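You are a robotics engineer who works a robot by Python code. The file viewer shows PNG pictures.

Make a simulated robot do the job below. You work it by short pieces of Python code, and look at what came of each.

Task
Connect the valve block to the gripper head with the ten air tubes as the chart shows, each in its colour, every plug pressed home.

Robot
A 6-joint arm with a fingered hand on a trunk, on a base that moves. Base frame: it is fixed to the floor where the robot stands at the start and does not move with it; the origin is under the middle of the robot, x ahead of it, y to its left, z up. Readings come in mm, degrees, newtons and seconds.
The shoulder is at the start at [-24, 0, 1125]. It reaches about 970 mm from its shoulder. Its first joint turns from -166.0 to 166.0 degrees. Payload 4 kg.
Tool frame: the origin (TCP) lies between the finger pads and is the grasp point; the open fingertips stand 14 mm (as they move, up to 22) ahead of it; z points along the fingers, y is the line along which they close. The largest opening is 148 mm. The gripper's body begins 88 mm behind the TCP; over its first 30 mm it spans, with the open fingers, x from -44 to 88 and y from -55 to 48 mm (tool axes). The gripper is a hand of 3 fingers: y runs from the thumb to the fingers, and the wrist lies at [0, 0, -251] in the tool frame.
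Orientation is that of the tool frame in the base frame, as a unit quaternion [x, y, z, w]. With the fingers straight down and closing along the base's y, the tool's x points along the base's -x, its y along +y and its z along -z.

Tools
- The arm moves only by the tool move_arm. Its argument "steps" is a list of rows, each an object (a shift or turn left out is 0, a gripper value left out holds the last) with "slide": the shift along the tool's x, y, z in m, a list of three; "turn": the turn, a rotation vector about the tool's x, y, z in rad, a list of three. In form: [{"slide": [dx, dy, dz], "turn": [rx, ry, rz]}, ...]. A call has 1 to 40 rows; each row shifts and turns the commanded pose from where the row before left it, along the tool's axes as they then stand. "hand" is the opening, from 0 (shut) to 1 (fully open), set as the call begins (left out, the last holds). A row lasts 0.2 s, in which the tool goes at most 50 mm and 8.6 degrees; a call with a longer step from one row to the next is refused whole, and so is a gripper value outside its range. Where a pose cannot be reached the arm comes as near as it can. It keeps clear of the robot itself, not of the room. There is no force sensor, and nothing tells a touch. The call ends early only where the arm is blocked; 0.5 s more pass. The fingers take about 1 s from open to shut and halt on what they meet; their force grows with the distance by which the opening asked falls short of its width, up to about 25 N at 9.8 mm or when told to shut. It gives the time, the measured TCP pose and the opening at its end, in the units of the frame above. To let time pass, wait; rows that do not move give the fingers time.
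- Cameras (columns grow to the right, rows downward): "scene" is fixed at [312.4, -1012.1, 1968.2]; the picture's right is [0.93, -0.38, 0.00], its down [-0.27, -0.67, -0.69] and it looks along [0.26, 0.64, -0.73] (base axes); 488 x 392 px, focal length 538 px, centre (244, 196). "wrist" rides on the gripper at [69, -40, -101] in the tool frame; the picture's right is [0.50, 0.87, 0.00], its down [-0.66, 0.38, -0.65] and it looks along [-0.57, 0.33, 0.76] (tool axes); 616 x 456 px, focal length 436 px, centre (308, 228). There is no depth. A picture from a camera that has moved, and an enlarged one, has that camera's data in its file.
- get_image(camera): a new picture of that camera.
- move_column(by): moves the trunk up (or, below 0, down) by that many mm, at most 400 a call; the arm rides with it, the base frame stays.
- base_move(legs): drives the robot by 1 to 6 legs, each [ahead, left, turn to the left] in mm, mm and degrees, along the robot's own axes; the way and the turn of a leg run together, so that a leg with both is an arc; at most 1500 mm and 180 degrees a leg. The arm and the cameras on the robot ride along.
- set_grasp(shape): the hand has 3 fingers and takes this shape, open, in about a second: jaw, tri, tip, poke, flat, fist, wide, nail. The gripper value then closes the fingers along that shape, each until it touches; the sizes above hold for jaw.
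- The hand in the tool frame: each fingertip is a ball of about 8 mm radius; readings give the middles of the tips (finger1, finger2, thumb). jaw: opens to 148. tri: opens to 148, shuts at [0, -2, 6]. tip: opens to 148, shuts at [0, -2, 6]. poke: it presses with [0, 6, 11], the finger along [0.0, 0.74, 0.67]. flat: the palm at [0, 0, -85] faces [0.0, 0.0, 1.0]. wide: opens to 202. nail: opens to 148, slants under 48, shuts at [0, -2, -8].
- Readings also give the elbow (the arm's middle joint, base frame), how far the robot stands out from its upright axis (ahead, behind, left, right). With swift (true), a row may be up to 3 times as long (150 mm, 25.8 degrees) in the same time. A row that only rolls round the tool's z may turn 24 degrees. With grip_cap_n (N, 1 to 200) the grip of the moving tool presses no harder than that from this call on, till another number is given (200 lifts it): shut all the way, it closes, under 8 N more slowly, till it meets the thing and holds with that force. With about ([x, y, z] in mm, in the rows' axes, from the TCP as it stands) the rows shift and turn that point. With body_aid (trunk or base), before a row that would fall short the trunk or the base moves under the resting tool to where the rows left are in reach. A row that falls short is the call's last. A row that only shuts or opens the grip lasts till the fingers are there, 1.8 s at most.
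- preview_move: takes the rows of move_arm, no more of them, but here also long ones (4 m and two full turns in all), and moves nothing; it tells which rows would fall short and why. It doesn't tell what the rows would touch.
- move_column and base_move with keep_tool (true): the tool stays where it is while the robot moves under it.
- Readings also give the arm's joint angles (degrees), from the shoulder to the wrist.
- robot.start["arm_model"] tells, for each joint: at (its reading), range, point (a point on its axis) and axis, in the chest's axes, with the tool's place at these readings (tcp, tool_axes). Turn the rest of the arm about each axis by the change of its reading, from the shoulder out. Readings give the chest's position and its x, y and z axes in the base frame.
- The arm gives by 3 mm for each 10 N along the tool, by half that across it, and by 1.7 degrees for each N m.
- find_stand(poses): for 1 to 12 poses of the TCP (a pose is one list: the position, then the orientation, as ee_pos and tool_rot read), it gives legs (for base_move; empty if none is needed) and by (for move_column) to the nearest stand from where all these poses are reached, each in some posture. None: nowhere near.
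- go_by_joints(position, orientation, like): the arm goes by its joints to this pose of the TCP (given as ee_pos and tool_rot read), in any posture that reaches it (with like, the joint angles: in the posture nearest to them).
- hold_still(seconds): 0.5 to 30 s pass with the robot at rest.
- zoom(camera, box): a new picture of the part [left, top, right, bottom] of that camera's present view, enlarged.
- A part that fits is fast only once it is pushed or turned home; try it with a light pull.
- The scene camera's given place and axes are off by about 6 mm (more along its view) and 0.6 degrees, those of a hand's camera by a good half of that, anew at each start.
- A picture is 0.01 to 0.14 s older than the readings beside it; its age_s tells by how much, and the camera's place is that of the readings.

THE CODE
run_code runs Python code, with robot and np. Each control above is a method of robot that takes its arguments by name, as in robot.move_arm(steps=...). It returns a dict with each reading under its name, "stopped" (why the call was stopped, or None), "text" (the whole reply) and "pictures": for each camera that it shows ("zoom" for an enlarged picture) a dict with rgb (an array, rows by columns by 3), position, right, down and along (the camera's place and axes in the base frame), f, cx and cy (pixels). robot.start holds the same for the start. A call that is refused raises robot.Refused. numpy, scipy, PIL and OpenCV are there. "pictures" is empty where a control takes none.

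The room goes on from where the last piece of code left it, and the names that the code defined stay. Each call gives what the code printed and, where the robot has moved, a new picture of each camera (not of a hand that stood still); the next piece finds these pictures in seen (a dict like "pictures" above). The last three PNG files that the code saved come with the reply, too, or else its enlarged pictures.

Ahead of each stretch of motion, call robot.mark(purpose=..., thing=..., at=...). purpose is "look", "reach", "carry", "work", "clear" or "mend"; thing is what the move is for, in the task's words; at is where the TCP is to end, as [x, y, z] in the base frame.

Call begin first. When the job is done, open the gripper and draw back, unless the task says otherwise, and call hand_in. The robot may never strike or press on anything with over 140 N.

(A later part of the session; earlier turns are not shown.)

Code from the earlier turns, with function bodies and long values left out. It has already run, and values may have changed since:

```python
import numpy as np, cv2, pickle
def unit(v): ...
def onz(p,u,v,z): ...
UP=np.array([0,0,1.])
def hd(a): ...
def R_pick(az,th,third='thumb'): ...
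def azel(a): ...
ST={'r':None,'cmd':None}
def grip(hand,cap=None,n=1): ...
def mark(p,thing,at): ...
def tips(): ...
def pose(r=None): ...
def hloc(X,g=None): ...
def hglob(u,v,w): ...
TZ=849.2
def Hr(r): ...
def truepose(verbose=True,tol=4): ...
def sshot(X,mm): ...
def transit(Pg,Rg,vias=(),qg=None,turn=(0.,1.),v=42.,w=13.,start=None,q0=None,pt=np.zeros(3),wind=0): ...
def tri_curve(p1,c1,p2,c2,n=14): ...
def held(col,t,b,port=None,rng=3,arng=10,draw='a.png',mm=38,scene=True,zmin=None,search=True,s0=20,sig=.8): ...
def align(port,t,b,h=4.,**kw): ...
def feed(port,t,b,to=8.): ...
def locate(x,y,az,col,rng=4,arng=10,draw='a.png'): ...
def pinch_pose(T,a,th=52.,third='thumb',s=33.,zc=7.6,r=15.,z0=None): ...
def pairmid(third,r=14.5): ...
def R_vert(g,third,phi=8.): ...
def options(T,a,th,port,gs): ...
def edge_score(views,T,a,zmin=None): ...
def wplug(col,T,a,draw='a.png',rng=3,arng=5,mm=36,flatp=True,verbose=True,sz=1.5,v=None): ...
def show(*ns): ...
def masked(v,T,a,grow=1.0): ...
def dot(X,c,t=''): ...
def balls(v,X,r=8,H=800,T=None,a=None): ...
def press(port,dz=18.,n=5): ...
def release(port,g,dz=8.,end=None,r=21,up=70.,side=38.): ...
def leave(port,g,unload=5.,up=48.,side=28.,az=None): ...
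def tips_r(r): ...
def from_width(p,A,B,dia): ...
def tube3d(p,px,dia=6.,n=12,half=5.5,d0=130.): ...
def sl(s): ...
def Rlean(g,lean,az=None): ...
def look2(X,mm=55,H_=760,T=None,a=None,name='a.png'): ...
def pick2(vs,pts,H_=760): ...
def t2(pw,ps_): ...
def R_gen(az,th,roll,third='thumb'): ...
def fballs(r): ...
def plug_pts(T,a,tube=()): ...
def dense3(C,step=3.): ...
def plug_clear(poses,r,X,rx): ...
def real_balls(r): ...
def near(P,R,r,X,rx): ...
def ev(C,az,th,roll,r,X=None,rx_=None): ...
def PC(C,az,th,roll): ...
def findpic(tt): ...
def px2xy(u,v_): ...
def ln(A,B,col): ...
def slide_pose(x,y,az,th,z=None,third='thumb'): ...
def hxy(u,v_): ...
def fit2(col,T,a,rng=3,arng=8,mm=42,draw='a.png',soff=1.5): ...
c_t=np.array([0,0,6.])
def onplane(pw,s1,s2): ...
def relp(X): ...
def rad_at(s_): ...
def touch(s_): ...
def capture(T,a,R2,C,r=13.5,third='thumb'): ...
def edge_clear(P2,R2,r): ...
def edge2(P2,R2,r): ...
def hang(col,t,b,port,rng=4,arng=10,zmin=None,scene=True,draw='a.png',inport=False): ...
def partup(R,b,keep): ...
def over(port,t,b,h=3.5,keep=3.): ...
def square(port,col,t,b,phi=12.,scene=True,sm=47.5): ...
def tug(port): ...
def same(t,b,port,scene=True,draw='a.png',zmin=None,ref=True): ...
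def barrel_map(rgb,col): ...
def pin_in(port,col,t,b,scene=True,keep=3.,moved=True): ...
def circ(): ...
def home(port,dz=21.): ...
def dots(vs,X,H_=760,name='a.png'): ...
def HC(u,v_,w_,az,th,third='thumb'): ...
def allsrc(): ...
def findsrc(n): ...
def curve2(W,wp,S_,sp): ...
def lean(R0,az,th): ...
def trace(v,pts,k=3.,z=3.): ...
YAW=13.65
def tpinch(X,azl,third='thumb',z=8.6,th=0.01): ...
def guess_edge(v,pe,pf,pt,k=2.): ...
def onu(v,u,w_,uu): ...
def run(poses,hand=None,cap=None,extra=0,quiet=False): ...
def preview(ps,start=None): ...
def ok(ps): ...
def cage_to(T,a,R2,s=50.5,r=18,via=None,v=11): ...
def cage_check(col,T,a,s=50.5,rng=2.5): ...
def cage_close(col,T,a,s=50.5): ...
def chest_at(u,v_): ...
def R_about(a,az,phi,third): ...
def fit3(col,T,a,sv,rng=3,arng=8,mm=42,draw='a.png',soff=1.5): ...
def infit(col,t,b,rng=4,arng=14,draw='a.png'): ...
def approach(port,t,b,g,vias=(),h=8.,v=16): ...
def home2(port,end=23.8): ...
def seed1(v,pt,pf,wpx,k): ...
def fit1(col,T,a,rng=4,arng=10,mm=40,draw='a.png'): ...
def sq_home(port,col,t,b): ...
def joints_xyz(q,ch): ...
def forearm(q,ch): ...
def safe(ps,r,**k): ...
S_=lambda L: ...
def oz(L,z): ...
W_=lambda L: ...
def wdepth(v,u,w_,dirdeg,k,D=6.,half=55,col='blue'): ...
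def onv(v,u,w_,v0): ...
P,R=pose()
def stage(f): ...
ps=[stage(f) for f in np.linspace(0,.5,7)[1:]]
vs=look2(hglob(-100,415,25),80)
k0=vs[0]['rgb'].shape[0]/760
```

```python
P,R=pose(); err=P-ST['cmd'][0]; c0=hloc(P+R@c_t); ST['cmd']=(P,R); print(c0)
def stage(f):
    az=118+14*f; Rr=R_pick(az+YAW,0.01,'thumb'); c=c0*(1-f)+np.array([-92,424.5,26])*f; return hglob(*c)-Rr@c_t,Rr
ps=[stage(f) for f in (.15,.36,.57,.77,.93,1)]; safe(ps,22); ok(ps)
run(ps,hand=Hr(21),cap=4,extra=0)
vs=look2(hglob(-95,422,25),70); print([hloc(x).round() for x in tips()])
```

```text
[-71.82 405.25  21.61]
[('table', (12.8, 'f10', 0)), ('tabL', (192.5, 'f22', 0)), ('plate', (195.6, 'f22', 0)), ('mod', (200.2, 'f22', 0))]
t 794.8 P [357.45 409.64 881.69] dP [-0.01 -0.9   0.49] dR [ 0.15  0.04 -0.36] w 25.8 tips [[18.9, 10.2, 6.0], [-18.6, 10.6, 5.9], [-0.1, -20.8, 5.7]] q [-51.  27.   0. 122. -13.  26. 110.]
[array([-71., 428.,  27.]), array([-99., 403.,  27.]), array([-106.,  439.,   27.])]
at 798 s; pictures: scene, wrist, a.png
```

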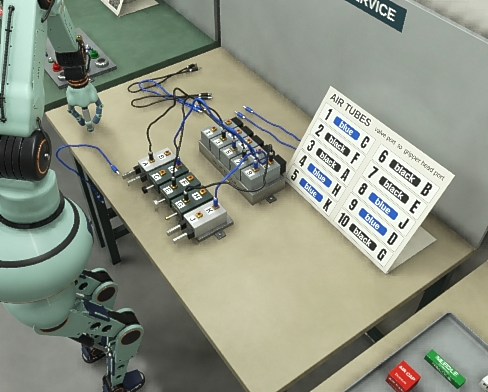

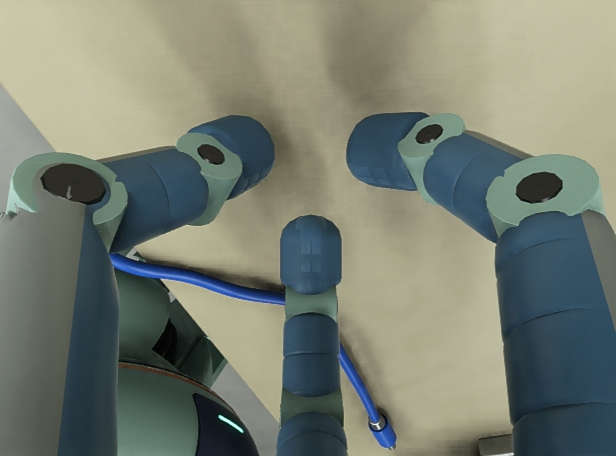

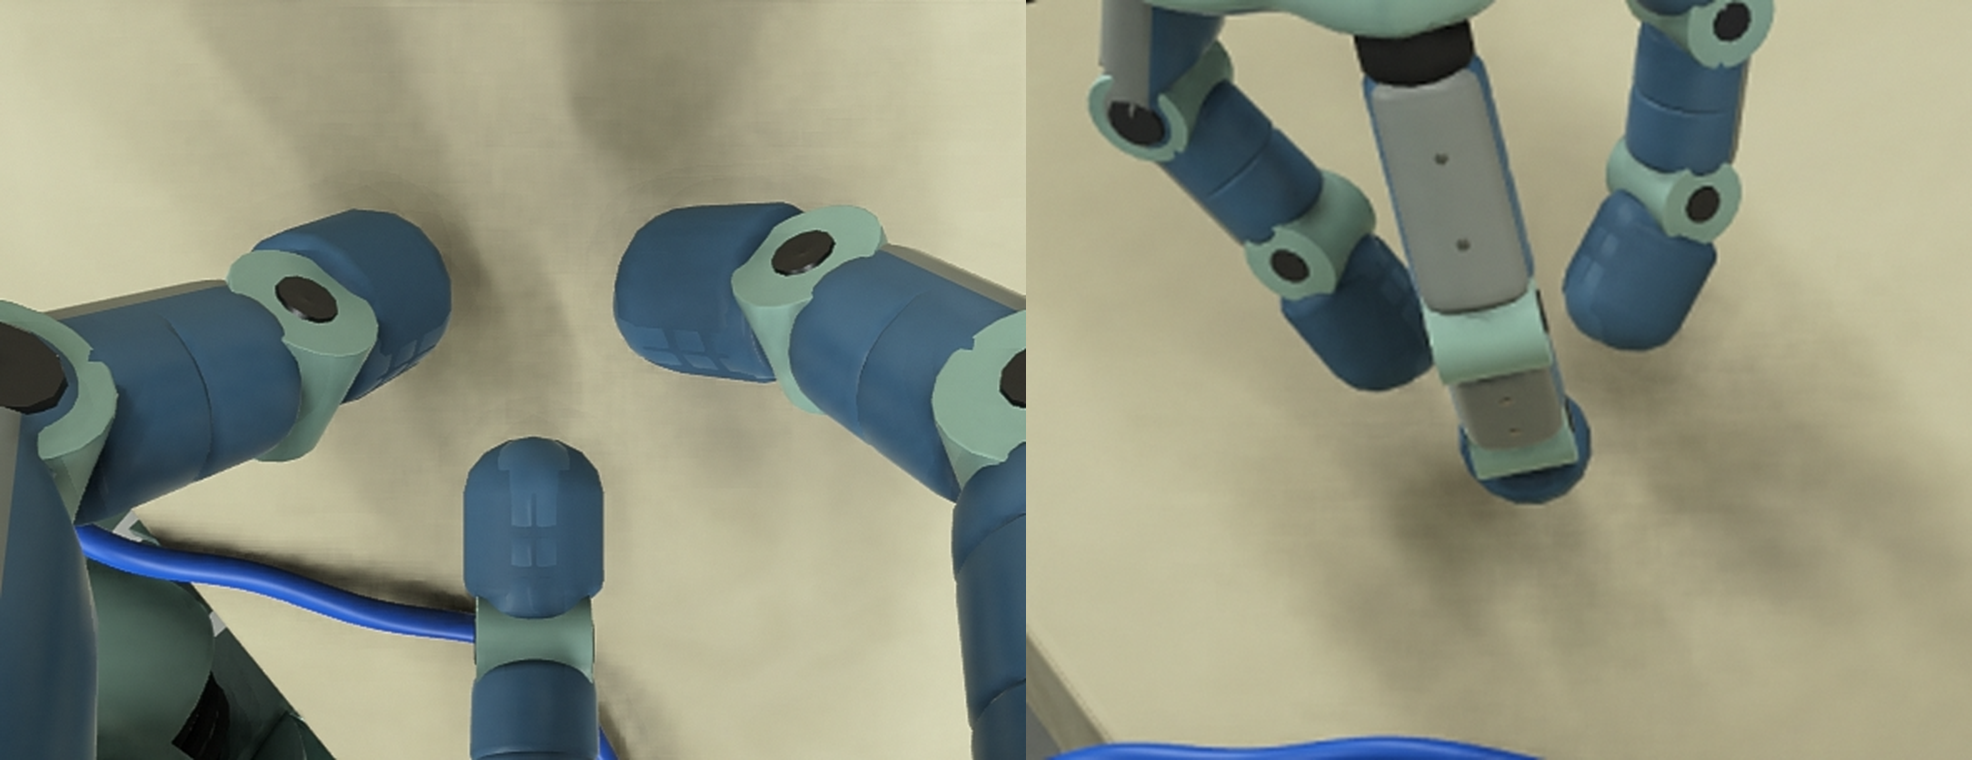

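```python
v1=sshot(hglob(-170,300,-60),200); balls(v1,[],H=900).save('a.png')
print(robot.get_image(camera='scene').keys())
```

```text
dict_keys(['stopped', 'text', 'taken', 'pictures'])
at 799 s; pictures: a.png
```

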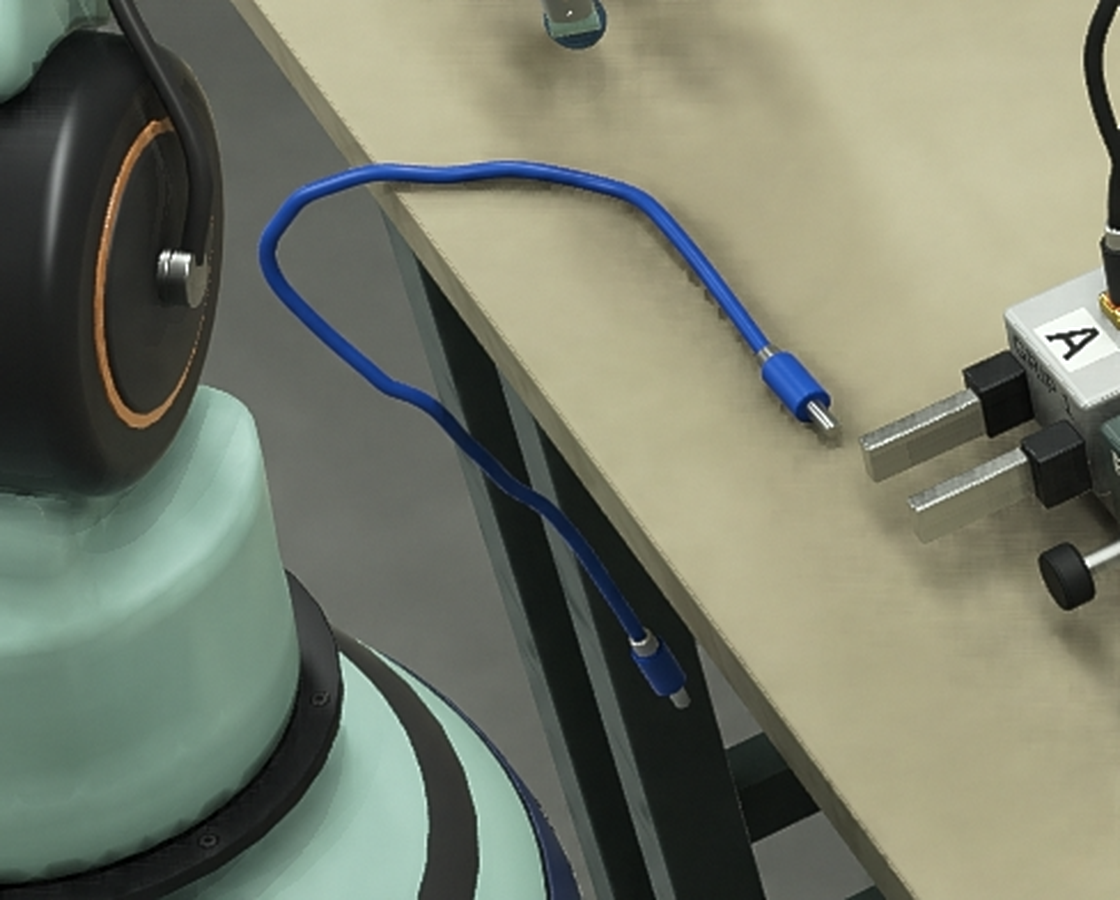

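```python
k=v1['rgb'].shape[0]/900
Xs,ss=trace(v1,[(835,430),(760,345),(700,265),(675,232),(655,208),(630,192),(570,177),(510,168),(385,175)],k=1/k,z=4); print(np.c_[hloc(Xs)[:,:2],ss].round())
X=Xs[3]*.7+Xs[2]*.3; azt=azel(Xs[4]-Xs[1])[0]; print(azt-YAW)
Pg,Rg=tpinch(X,azt-90,'f2',z=27)
P,R=pose(); ST['cmd']=(P,R); c0=P+R@c_t; c1=Pg+Rg@c_t
ps=transit(Pg,Rg,vias=[c0*.75+c1*.25+UP*12,c0*.3+c1*.7+UP*12],pt=c_t,v=30,w=6); safe(ps,21); ok(ps)
mark('mend','blue tube 4-H',Pg); run(ps,hand=Hr(21),cap=200,extra=0)
vs=look2(circ()-UP*20,75); print(hloc(circ()))
```

```text
[[-109.  189.    0.]
 [-112.  240.   51.]
 [-111.  287.   98.]
 [-111.  307.  118.]
 [-111.  323.  133.]
 [-114.  335.  146.]
 [-128.  354.  169.]
 [-143.  370.  191.]
 [-179.  392.  234.]]
89.44999999999999
transit rows 24 roll -108.0 end [-40.  18.   0. 141. -18.  16.  -3.] min [-51.  18.   0. 122. -18.  16.  -3.] max [-40.  27.   0. 141. -13.  26. 110.] step 6.0
[('table', (17.2, 'f20', 0)), ('bar', (107.4, 'th2', 23)), ('carrier', (114.5, 'th2', 23)), ('plate', (119.0, 'th1', 23))]
t 803.8 P [365.55 285.17 882.58] dP [ 0.35 -0.67  0.38] dR [-0.27 -0.04  0.16] w 25.7 tips [[18.9, 10.2, 6.0], [-18.6, 10.6, 5.9], [-0.1, -20.8, 5.7]] q [-40.  18.   0. 141. -18.  16.  -3.]
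[-113.64  300.99   27.51]
at 804 s; pictures: scene, wrist, a.png
```

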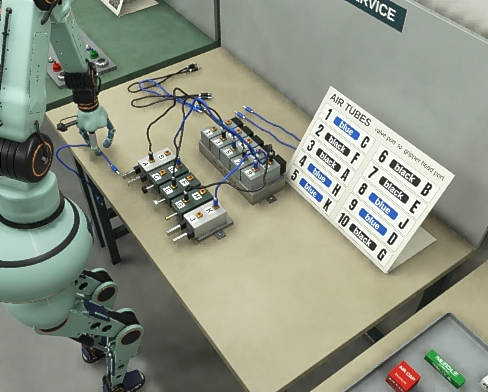

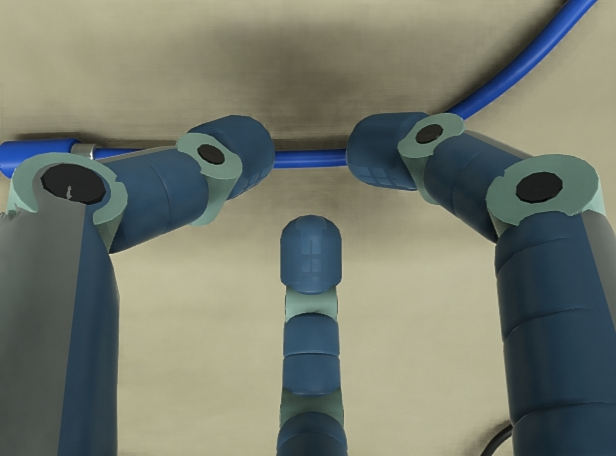

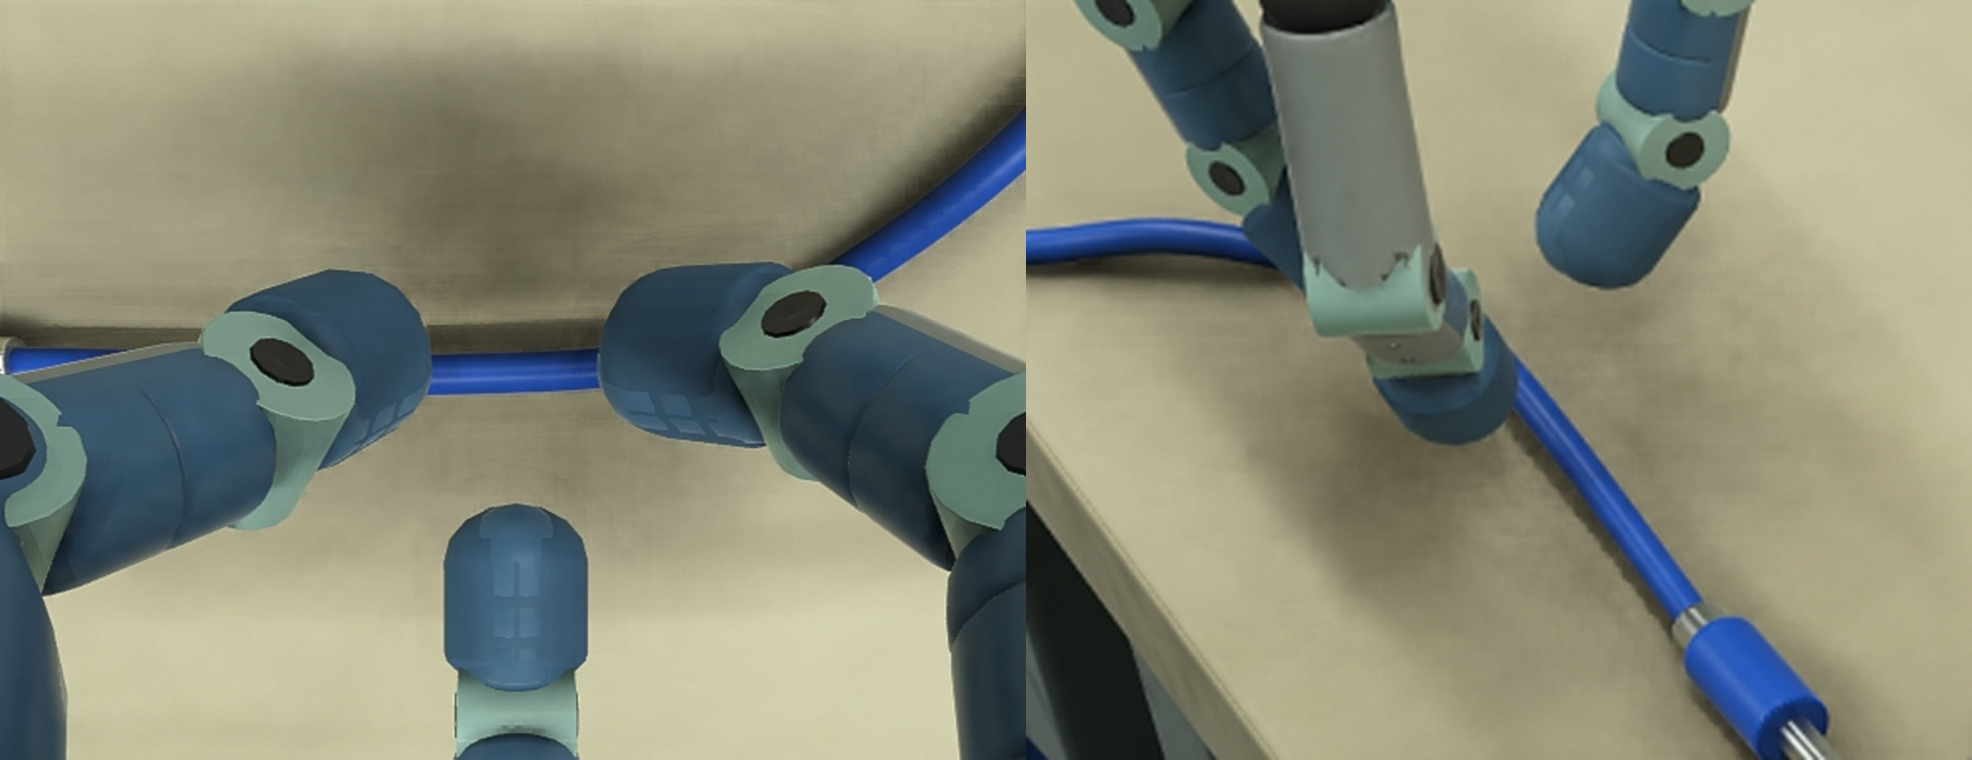

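```python
k0=vs[0]['rgb'].shape[0]/760
X=onz(vs[0],515*k0,373*k0,TZ+3.5); print(hloc(X))
Pg,Rg=tpinch(X,azt-90,'f2',z=9.3); P,R=pose(); err=P-ST['cmd'][0]; ST['cmd']=(P,R)
ps=[(P+(Pg-P)*np.array([min(1,f*1.8)]*2+[f]),Rg) for f in (.35,.75,1)]; safe(ps,21)
run(ps,extra=0); grip(0,5)
vs=look2(circ(),60); print(hloc(circ()))
```

```text
[-108.44  301.22    3.5 ]
[('table', (-0.2, 'th0', 2)), ('bar', (102.6, 'th2', 2)), ('carrier', (110.0, 'th2', 2)), ('plate', (112.7, 'th1', 2))]
t 804.8 P [368.21 287.67 866.58] dP [0.79 1.54 2.08] dR [ 0.18 -0.3   0.15] w 25.7 tips [[18.0, 9.5, 6.0], [-18.6, 10.6, 5.9], [-0.1, -20.8, 5.7]] q [-40.  21.   0. 141. -21.  13.  -0.]
t 805.9 P [367.9  287.71 866.98] dP [0.48 1.59 2.48] dR [ 0.21 -0.29  0.15] w 0.0 tips [[11.4, 5.3, 7.8], [-9.6, 6.2, 7.3], [-0.1, -8.9, 7.0]] q [-40.  21.   0. 141. -21.  13.  -0.]
[-110.55  304.46   10.42]
at 806 s; pictures: scene, wrist, a.png
```

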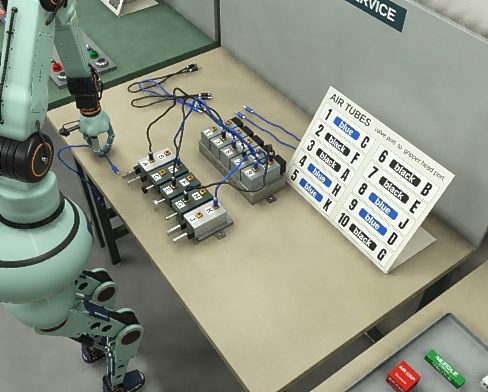

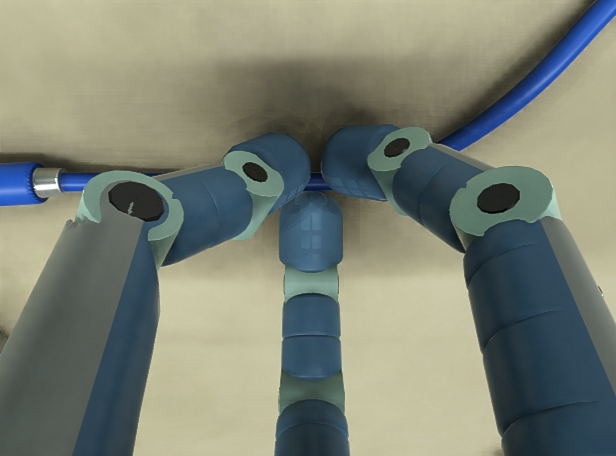

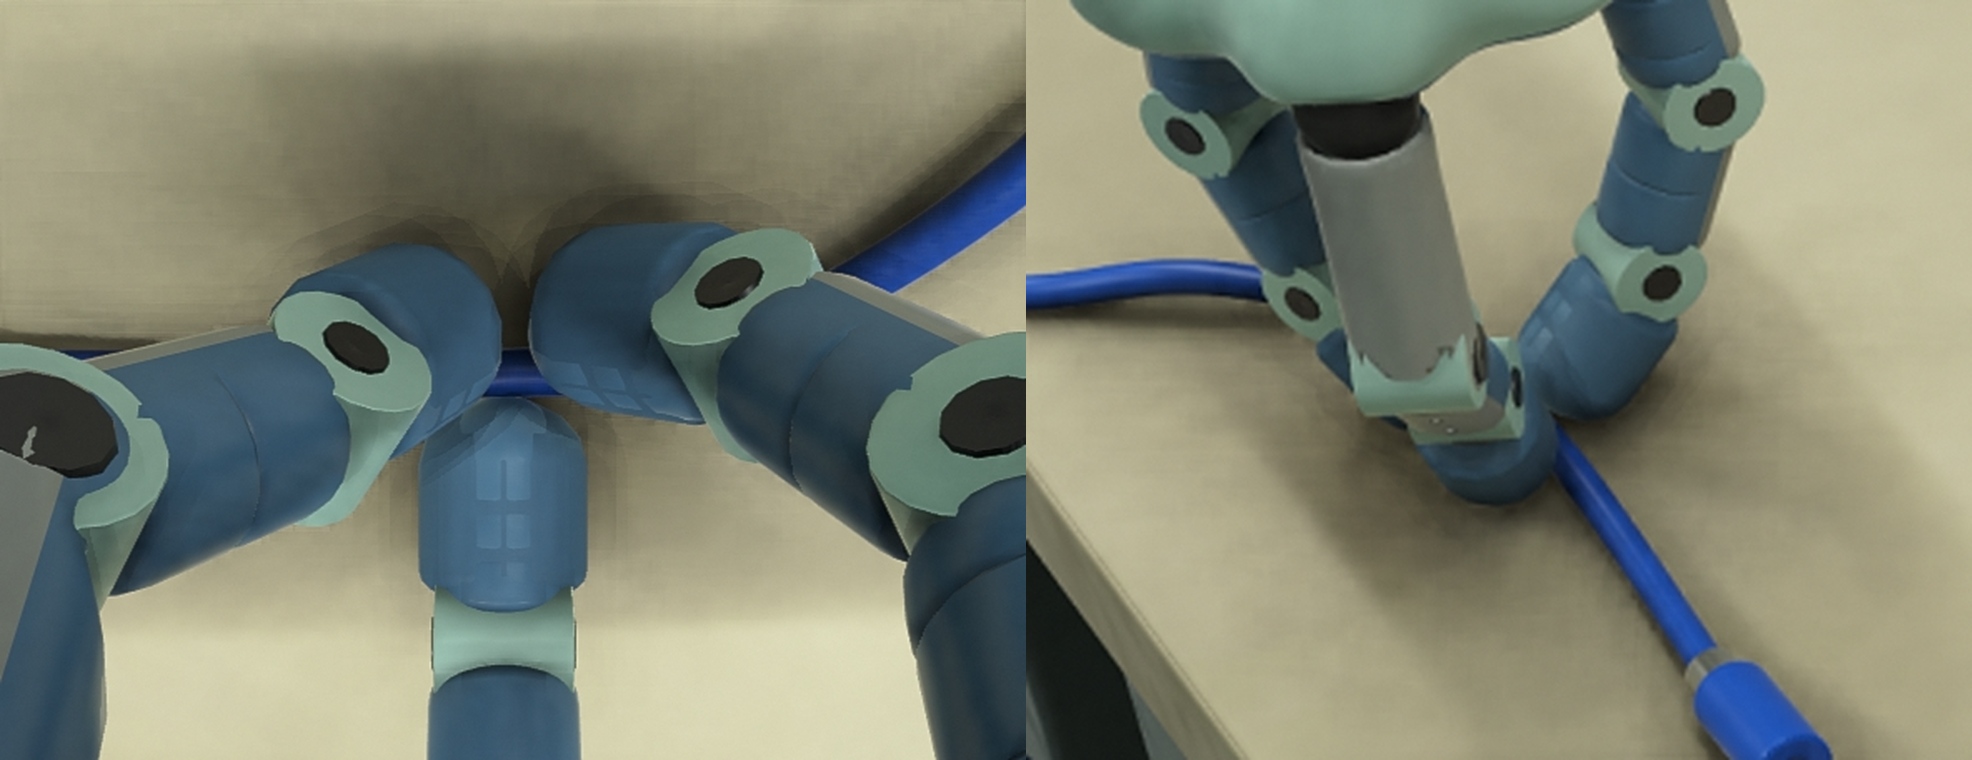

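```python
Pc,Rc=ST['cmd']; c0=hloc(Pc+Rc@c_t); print(c0)
R7=R_pick(azt-90+38,0.01,'f2'); C=hglob(35,372,10.0)
ps=transit(C-R7@c_t,R7,vias=[hglob(-92,322,9.9),hglob(-55,345,10),hglob(-10,362,10)],pt=c_t,v=14,w=4,turn=(.2,1.)); ok(ps)
mark('mend','blue tube 4-H',ps[-1][0]); run(ps,extra=1)
truepose(verbose=False); v1=sshot(hglob(-70,350,-20),230); balls(v1,[],H=900).save('a.png'); print(hloc(circ()))
```

```text
[-111.69  301.25    9.3 ]
transit rows 16 roll -38.0 end [-35.  33.   0. 110.  -8.  31. -56.] min [-40.  21.   0. 110. -21.  13. -56.] max [-35.  33.   0. 141.  -8.  31.  -0.] step 5.0
t 809.6 P [491.54 390.7  865.79] dP [-1.72  1.2   0.59] dR [0.21 0.18 0.18] w 0.0 tips [[7.0, 1.8, 6.0], [-8.4, 6.0, 6.4], [0.1, -3.7, 6.8]] q [-35.  33.   0. 110.  -8.  31. -57.]
[ 33.76 376.72  10.22]
at 811 s; pictures: scene, wrist, a.png
```

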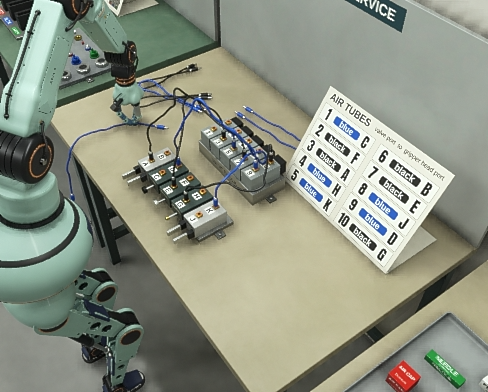

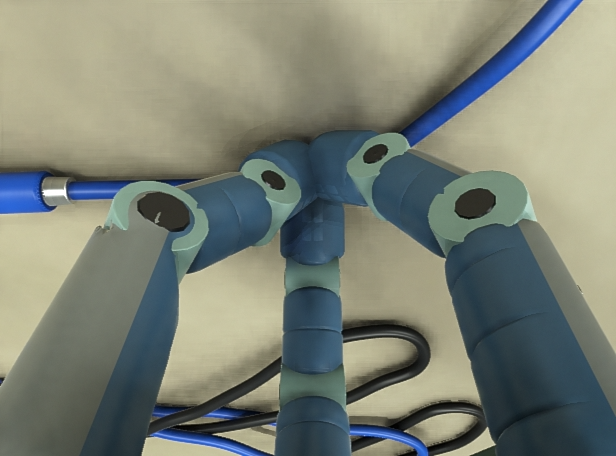

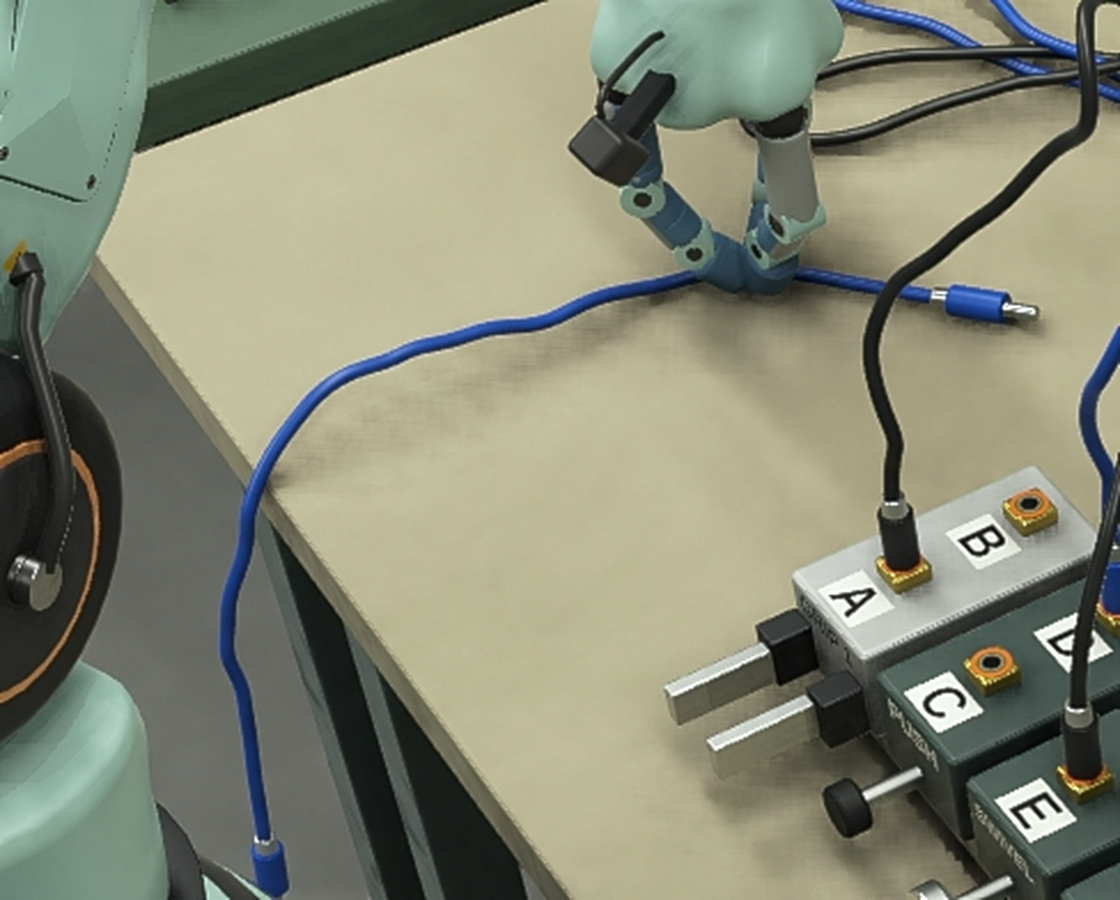

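```python
C=hglob(150,312,10.0)
ps=transit(C-R7@c_t,R7,vias=[hglob(95,350,10)],pt=c_t,v=15,w=4); safe(ps,8); ok(ps)
mark('mend','blue tube 4-H',ps[-1][0]); run(ps,extra=1)
truepose(verbose=False); v1=sshot(hglob(10,330,-10),270); balls(v1,[],H=900).save('a.png'); print(hloc(circ()))
```

```text
transit rows 12 roll 0.0 end [-23.  40.   0.  94.  -5.  40. -72.] min [-35.  33.   0.  94.  -8.  31. -72.] max [-23.  40.   0. 110.  -5.  40. -56.] step 2.0
[('table', (0.5, 'th0', 11)), ('mod', (103.6, 'cam', 11)), ('vtab', (110.8, 'th2', 11)), ('vbase', (118.0, 'th2', 11))]
t 813.3 P [619.67 360.57 865.54] dP [0.49 2.23 0.34] dR [0.29 0.1  0.09] w 0.0 tips [[6.3, 3.1, 5.5], [-8.4, 6.0, 6.4], [-0.5, -2.6, 6.2]] q [-23.  40.   0.  94.  -4.  40. -72.]
[151.43 317.97  10.33]
at 813 s; pictures: scene, wrist, a.png
```

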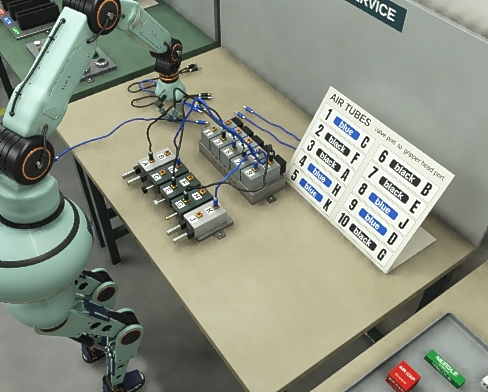

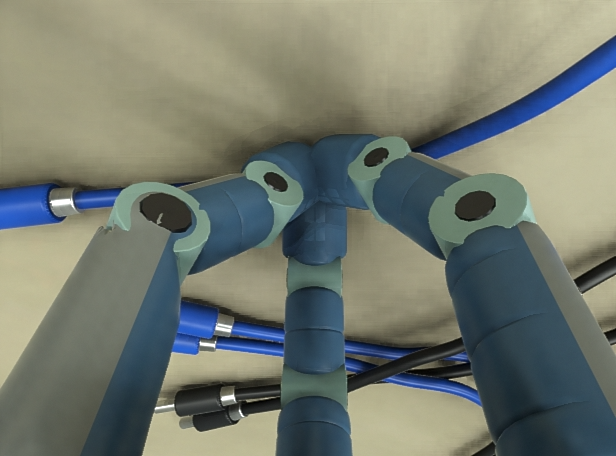

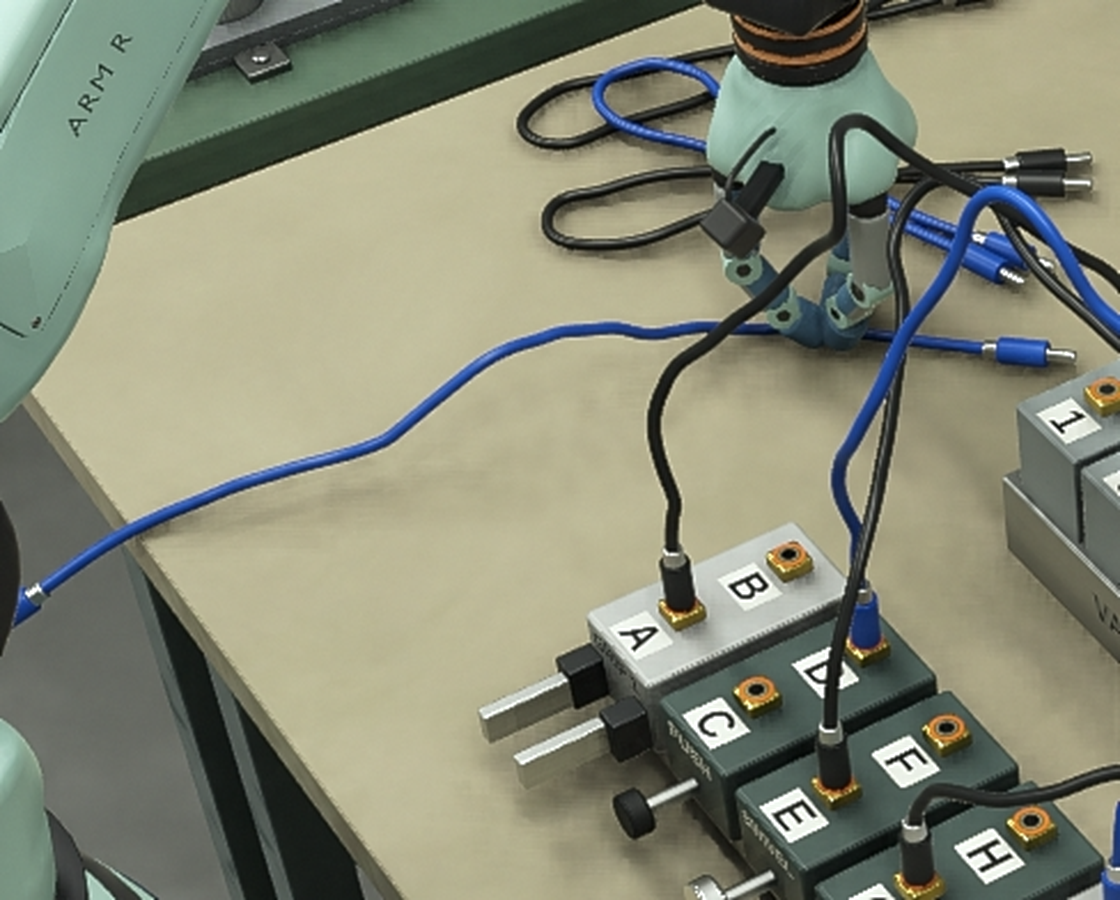

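```python
Pc,Rc=ST['cmd']; mark('clear','blue tube 4-H',Pc+UP*8)
run([(Pc+UP*1,Rc),(Pc+UP*2,Rc),(Pc+UP*4,Rc)],hand=Hr(21),cap=200,extra=1)
truepose(verbose=False); v1=sshot(hglob(10,330,-10),280); balls(v1,[],H=900).save('a.png'); print(hloc(circ()))
```

```text
t 815.0 P [618.07 361.22 869.07] dP [-1.1   2.88 -0.13] dR [ 0.21 -0.03  0.2 ] w 26.6 tips [[18.8, 10.7, 5.5], [-18.1, 9.6, 6.4], [-0.3, -20.9, 5.7]] q [-23.  39.   0.  94.  -4.  40. -72.]
[149.18 315.    14.  ]
at 815 s; pictures: scene, wrist, a.png
```

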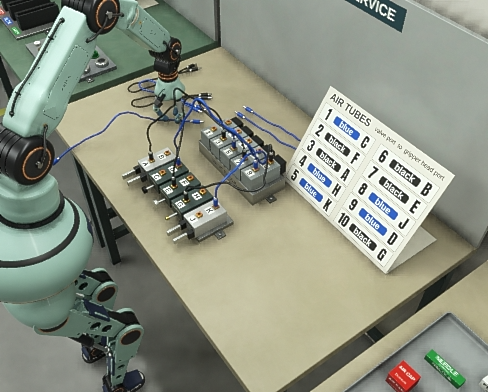

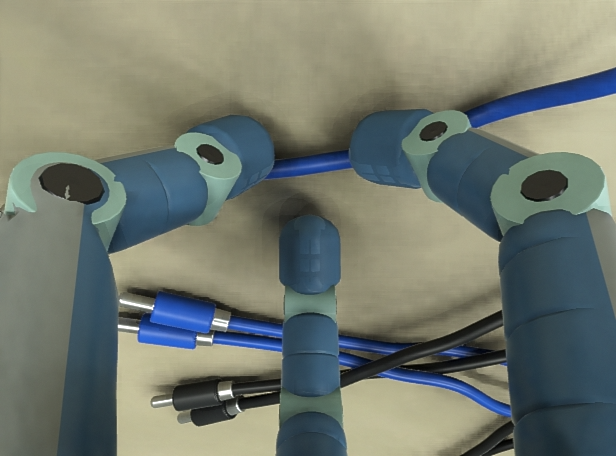

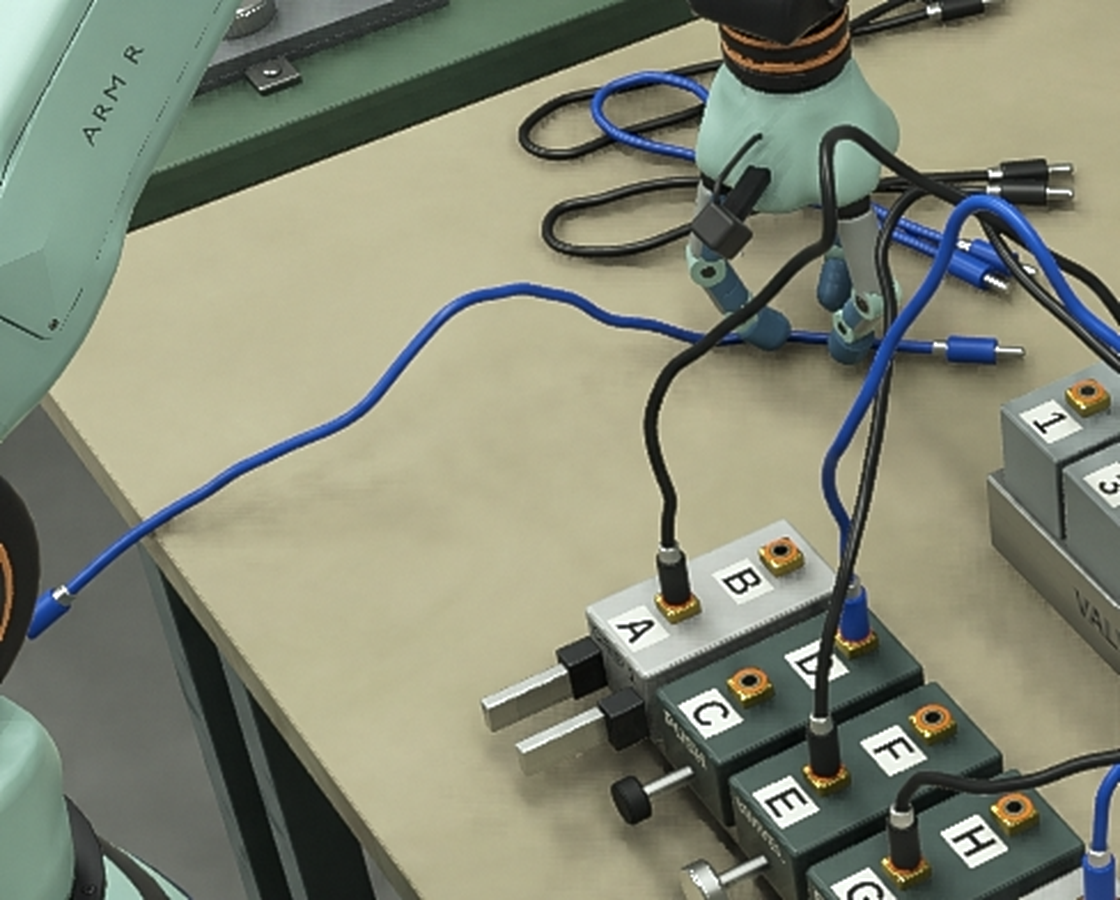

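```python
k=v1['rgb'].shape[0]/900
E=hloc(onz(v1,150*k,528*k,TZ+3)); F=onv(v1,70*k,592*k,E[1]+5); B_=onv(v1,30*k,632*k,E[1]+8); print(E,F,B_)
a=unit(hglob(*B_)-hglob(*F)); T=hglob(*F)+a*45; print(azel(a),hloc(T-a*50))
R8=R_pick(azel(a)[0],26,'thumb'); C=T-a*50-R8[:,2]*50
Pc,Rc=ST['cmd']; c0=hloc(Pc+Rc@c_t)
ps=transit(C-R8@c_t,R8,vias=[hglob(*(c0+[-2,-2,14])),hglob(*(c0+[-4,4,50])),hglob(110,350,125),hglob(0,385,160),hglob(-130,392,115)],pt=c_t,v=34,w=9,turn=(.2,.95)); safe(ps,21); ok(ps)
mark('reach','blue tube 4-H',ps[-1][0]); run(ps,hand=Hr(21),extra=1)
vs=look2(T-a*40,75,T=T,a=a)
```

```text
[-179.02  376.47    3.  ] [-222.18  381.47  -18.62] [-244.92  384.47  -34.39]
(-173.9, -34.5) [-218.1   380.93  -15.78]
transit rows 22 roll 105.0 end [-44.  27.   0. 130.  25.  38.  29.] min [-44.  17.   0.  94.  -4.  38. -72.] max [-23.  39.   0. 130.  25.  56.  30.] step 9.0
[('table', (7.6, 'th0', 0)), ('vtab', (105.2, 'th2', 0)), ('mod', (107.4, 'cam', 0)), ('vbase', (108.9, 'th2', 0))]
t 820.1 P [269.5  339.06 883.81] dP [-0.13 -1.99  0.06] dR [0.23 0.03 0.3 ] w 26.4 tips [[18.8, 10.7, 5.5], [-18.1, 9.6, 6.4], [-0.3, -20.9, 5.7]] q [-44.  26.   0. 130.  25.  38.  29.]
at 820 s; pictures: scene, wrist, a.png
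```

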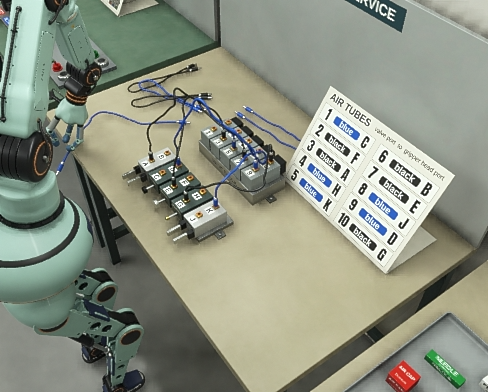

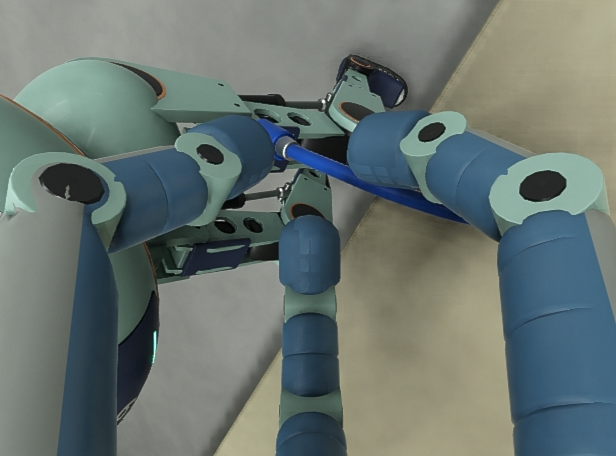

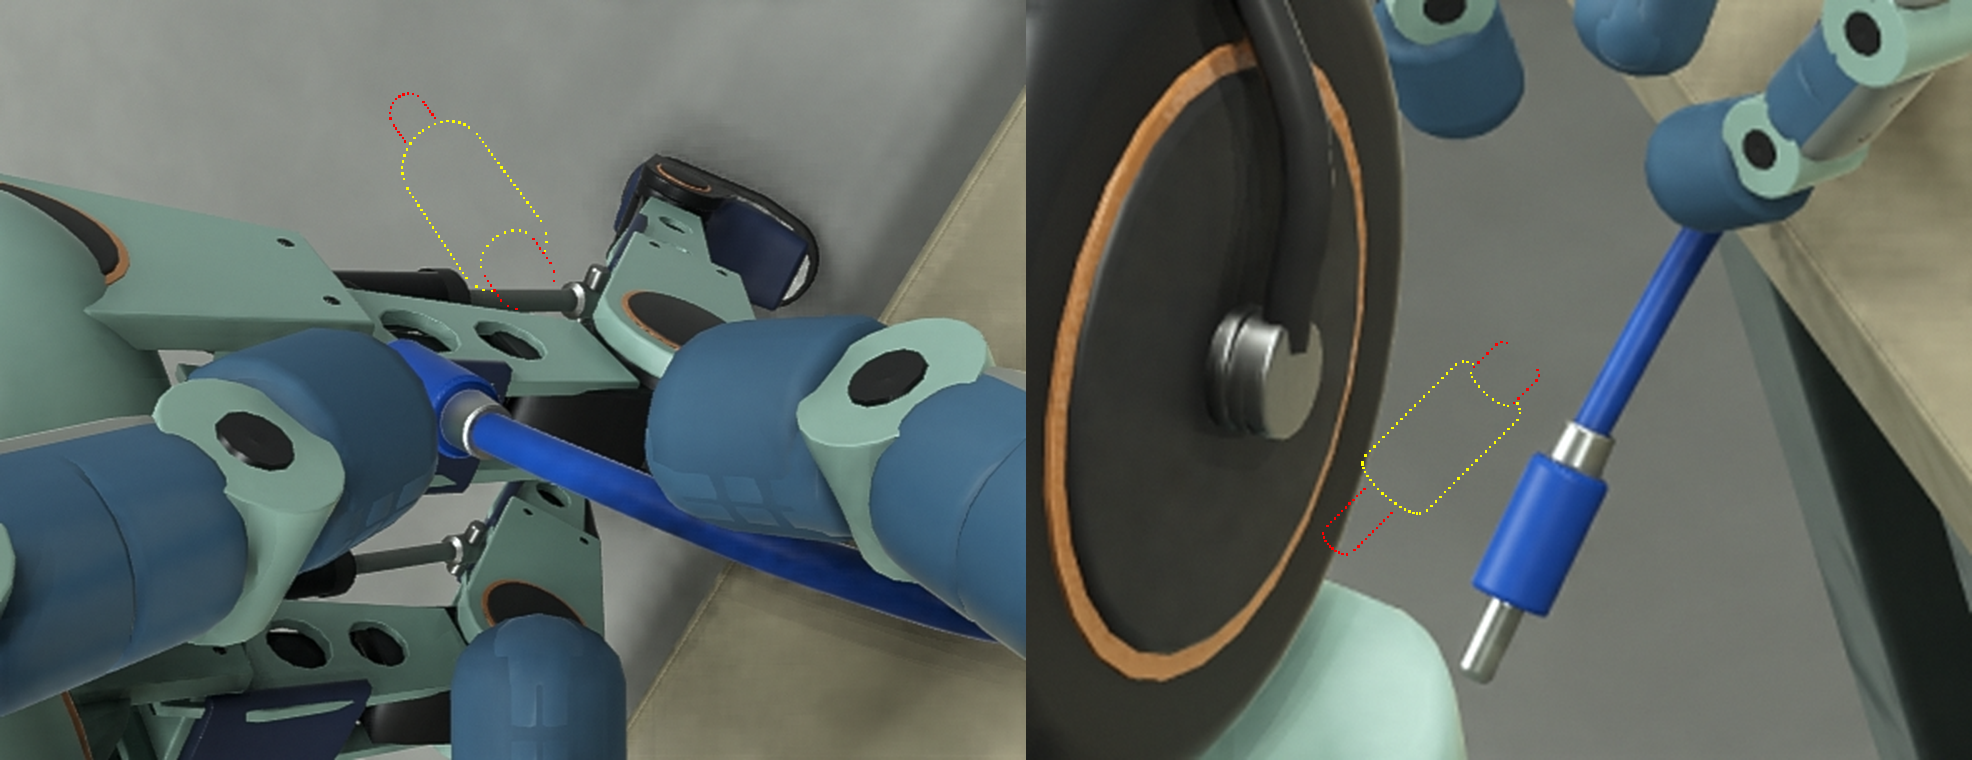

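```python
F,Tq=pick2(vs,[((484,426),(1592,428)),((378,352),(1476,676))]); a=unit(Tq-F); T=F+a*45; print(azel(a))
T,a=fit2('blue',T,a,rng=3,arng=10)
v1=sshot(hglob(-20,350,20),240); balls(v1,[],H=700).save('b.png')
```

```text
[249.01 317.33 830.34] [0.46 0.46]
[221.5  297.69 801.8 ] [0.54 0.54]
(-144.5, -40.2)
refined [220.32 295.36 802.74] (-143.4, -36.8) n 236 inl 137 med 0.108 off [-0.22 -0.24] sd [0.16 0.45 0.9 ]
tip H [-252.4  344.9  -46.5] (-143.4, -36.8) s50 [-215.6  360.6  -16.5]
f1: s 107.9 lat -18.4 up 8.6 z 25.0 | f2: s 91.8 lat 12.8 up 20.0 z 24.6 | th: s 88.6 lat -16.2 up 40.0 z 38.6 r [21.6 20.5 20.9] tz [5.5 6.4 5.7]
at 820 s; pictures: a.png, b.png
```

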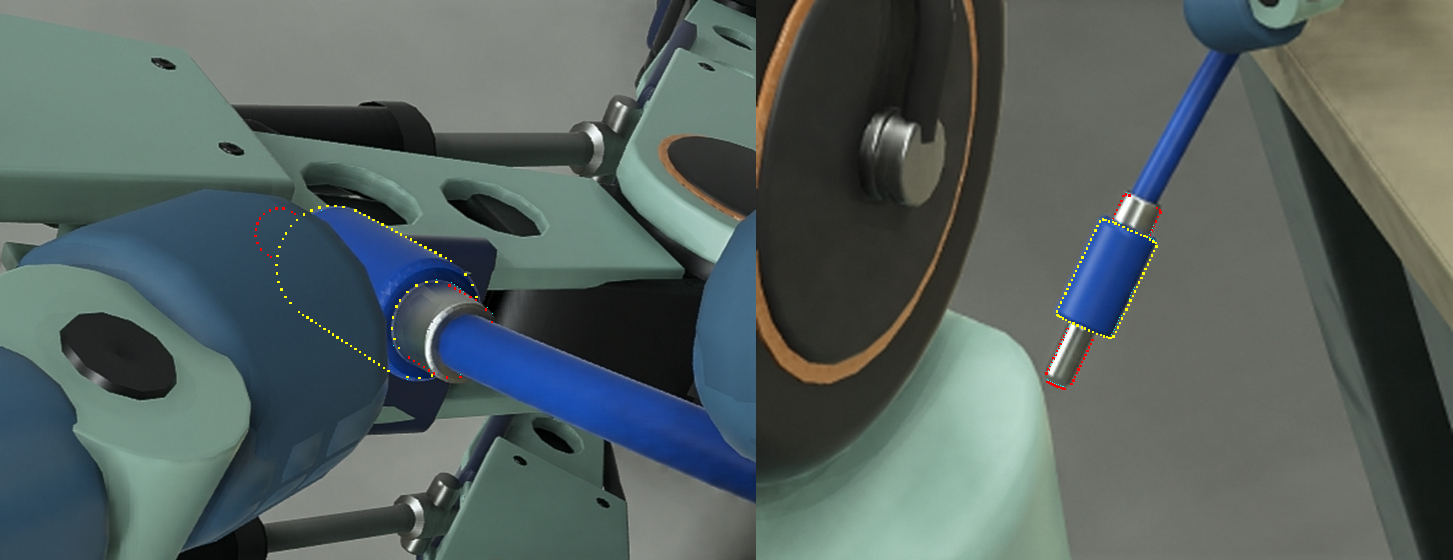

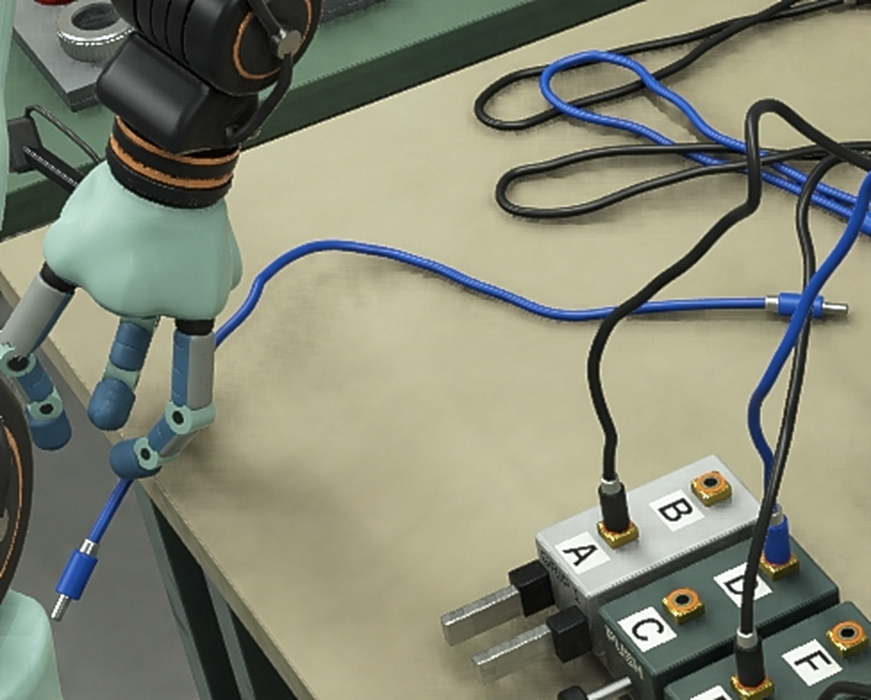

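```python
for daz in (0,-8):
  for th in (17,20,23):
    R2=R_pick(azel(a)[0]+daz,th,'thumb'); C=T-a*50; print(daz,th,np.degrees(np.arccos(R2[:,2]@a)).round(1),edge2(C-R2@c_t,R2,17.5),edge2(C-R2@c_t,R2,11),capture(T,a,R2,C)[0].round(1))
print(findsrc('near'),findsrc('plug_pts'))
```

```text
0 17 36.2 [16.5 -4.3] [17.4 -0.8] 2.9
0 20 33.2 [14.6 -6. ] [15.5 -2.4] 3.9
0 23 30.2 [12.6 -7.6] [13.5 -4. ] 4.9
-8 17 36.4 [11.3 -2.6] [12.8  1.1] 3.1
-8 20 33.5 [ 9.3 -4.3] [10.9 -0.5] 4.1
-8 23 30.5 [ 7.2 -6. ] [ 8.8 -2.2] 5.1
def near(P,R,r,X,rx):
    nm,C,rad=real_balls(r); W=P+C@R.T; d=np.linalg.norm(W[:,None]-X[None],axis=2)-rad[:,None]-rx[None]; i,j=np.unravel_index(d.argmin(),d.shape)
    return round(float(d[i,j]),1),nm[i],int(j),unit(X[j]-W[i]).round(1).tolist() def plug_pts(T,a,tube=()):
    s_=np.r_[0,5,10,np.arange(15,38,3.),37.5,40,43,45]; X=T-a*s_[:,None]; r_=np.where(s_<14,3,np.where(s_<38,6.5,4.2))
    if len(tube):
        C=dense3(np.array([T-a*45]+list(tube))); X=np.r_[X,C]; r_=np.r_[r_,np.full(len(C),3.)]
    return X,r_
at 820 s; pictures: none, as the robot has not moved
```

```python
for daz in (-10,-18,-26):
  for th in (15,18):
    R2=R_pick(azel(a)[0]+daz,th,'thumb'); C=T-a*49; Xp_,rx=plug_pts(T,a); print(daz,th,np.degrees(np.arccos(R2[:,2]@a)).round(1),edge2(C-R2@c_t,R2,17),edge2(C-R2@c_t,R2,11),capture(T,a,R2,C)[0].round(1),near(C-R2@c_t,R2,17,Xp_,rx)[:2])
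```

```text
-10 15 38.5 [11.8 -0.4] [13.4  3.1] 2.1 (-0.9, 'th0')
-10 18 35.6 [ 9.9 -2. ] [11.5  1.2] 3.0 (-0.3, 'th0')
-18 15 39.1 [7.3 2.8] [9.5 5.5] 2.7 (-0.6, 'th0')
-18 18 36.4 [5.4 0.9] [7.6 3.5] 3.5 (0.0, 'th0')
-26 15 40.1 [3.6 6.3] [6.2 8.6] 3.6 (0.0, 'th0')
-26 18 37.6 [1.6 4.4] [4.2 6.7] 4.4 (0.5, 'th0')
at 820 s; pictures: none, as the robot has not moved
```

```python
R2=R_pick(azel(a)[0]-19,18.5,'thumb'); C=T-a*49.3; tube=[T-a*62+UP*-.3,hglob(-178,377,5),hglob(-150,389,17)]; Xp_,rx=plug_pts(T,a,tube)
P,R=pose(); ST['cmd']=(P,R)
ps=transit(C-R2@c_t,R2,vias=[C+UP*24-a*8],pt=c_t,v=11,w=5,turn=(0,.7)); print([near(p[0],p[1],18,Xp_,rx)[:2] for p in ps]); print([edge2(p[0],p[1],18).min() for p in ps]); safe(ps,18); ok(ps)
```

```text
transit rows 8 roll -10.0 end [-50.  31.   0. 135.  19.  23.  27.] min [-50.  26.   0. 130.  17.  23.  27.] max [-44.  31.   0. 135.  25.  38.  29.] step 3.0
[(13.7, 'f10'), (11.0, 'f10'), (8.0, 'f10'), (4.4, 'f10'), (1.5, 'f10'), (1.1, 'f10'), (3.0, 'th0'), (1.0, 'th0')]
[np.float64(18.1), np.float64(16.2), np.float64(14.7), np.float64(12.5), np.float64(9.0), np.float64(5.0), np.float64(1.6), np.float64(0.5)]
[('table', (-0.7, 'f21', 7)), ('bar', (172.2, 'f22', 3)), ('plate', (178.7, 'f22', 6)), ('carrier', (181.7, 'f22', 2))]
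at 820 s; pictures: scene, wrist
```

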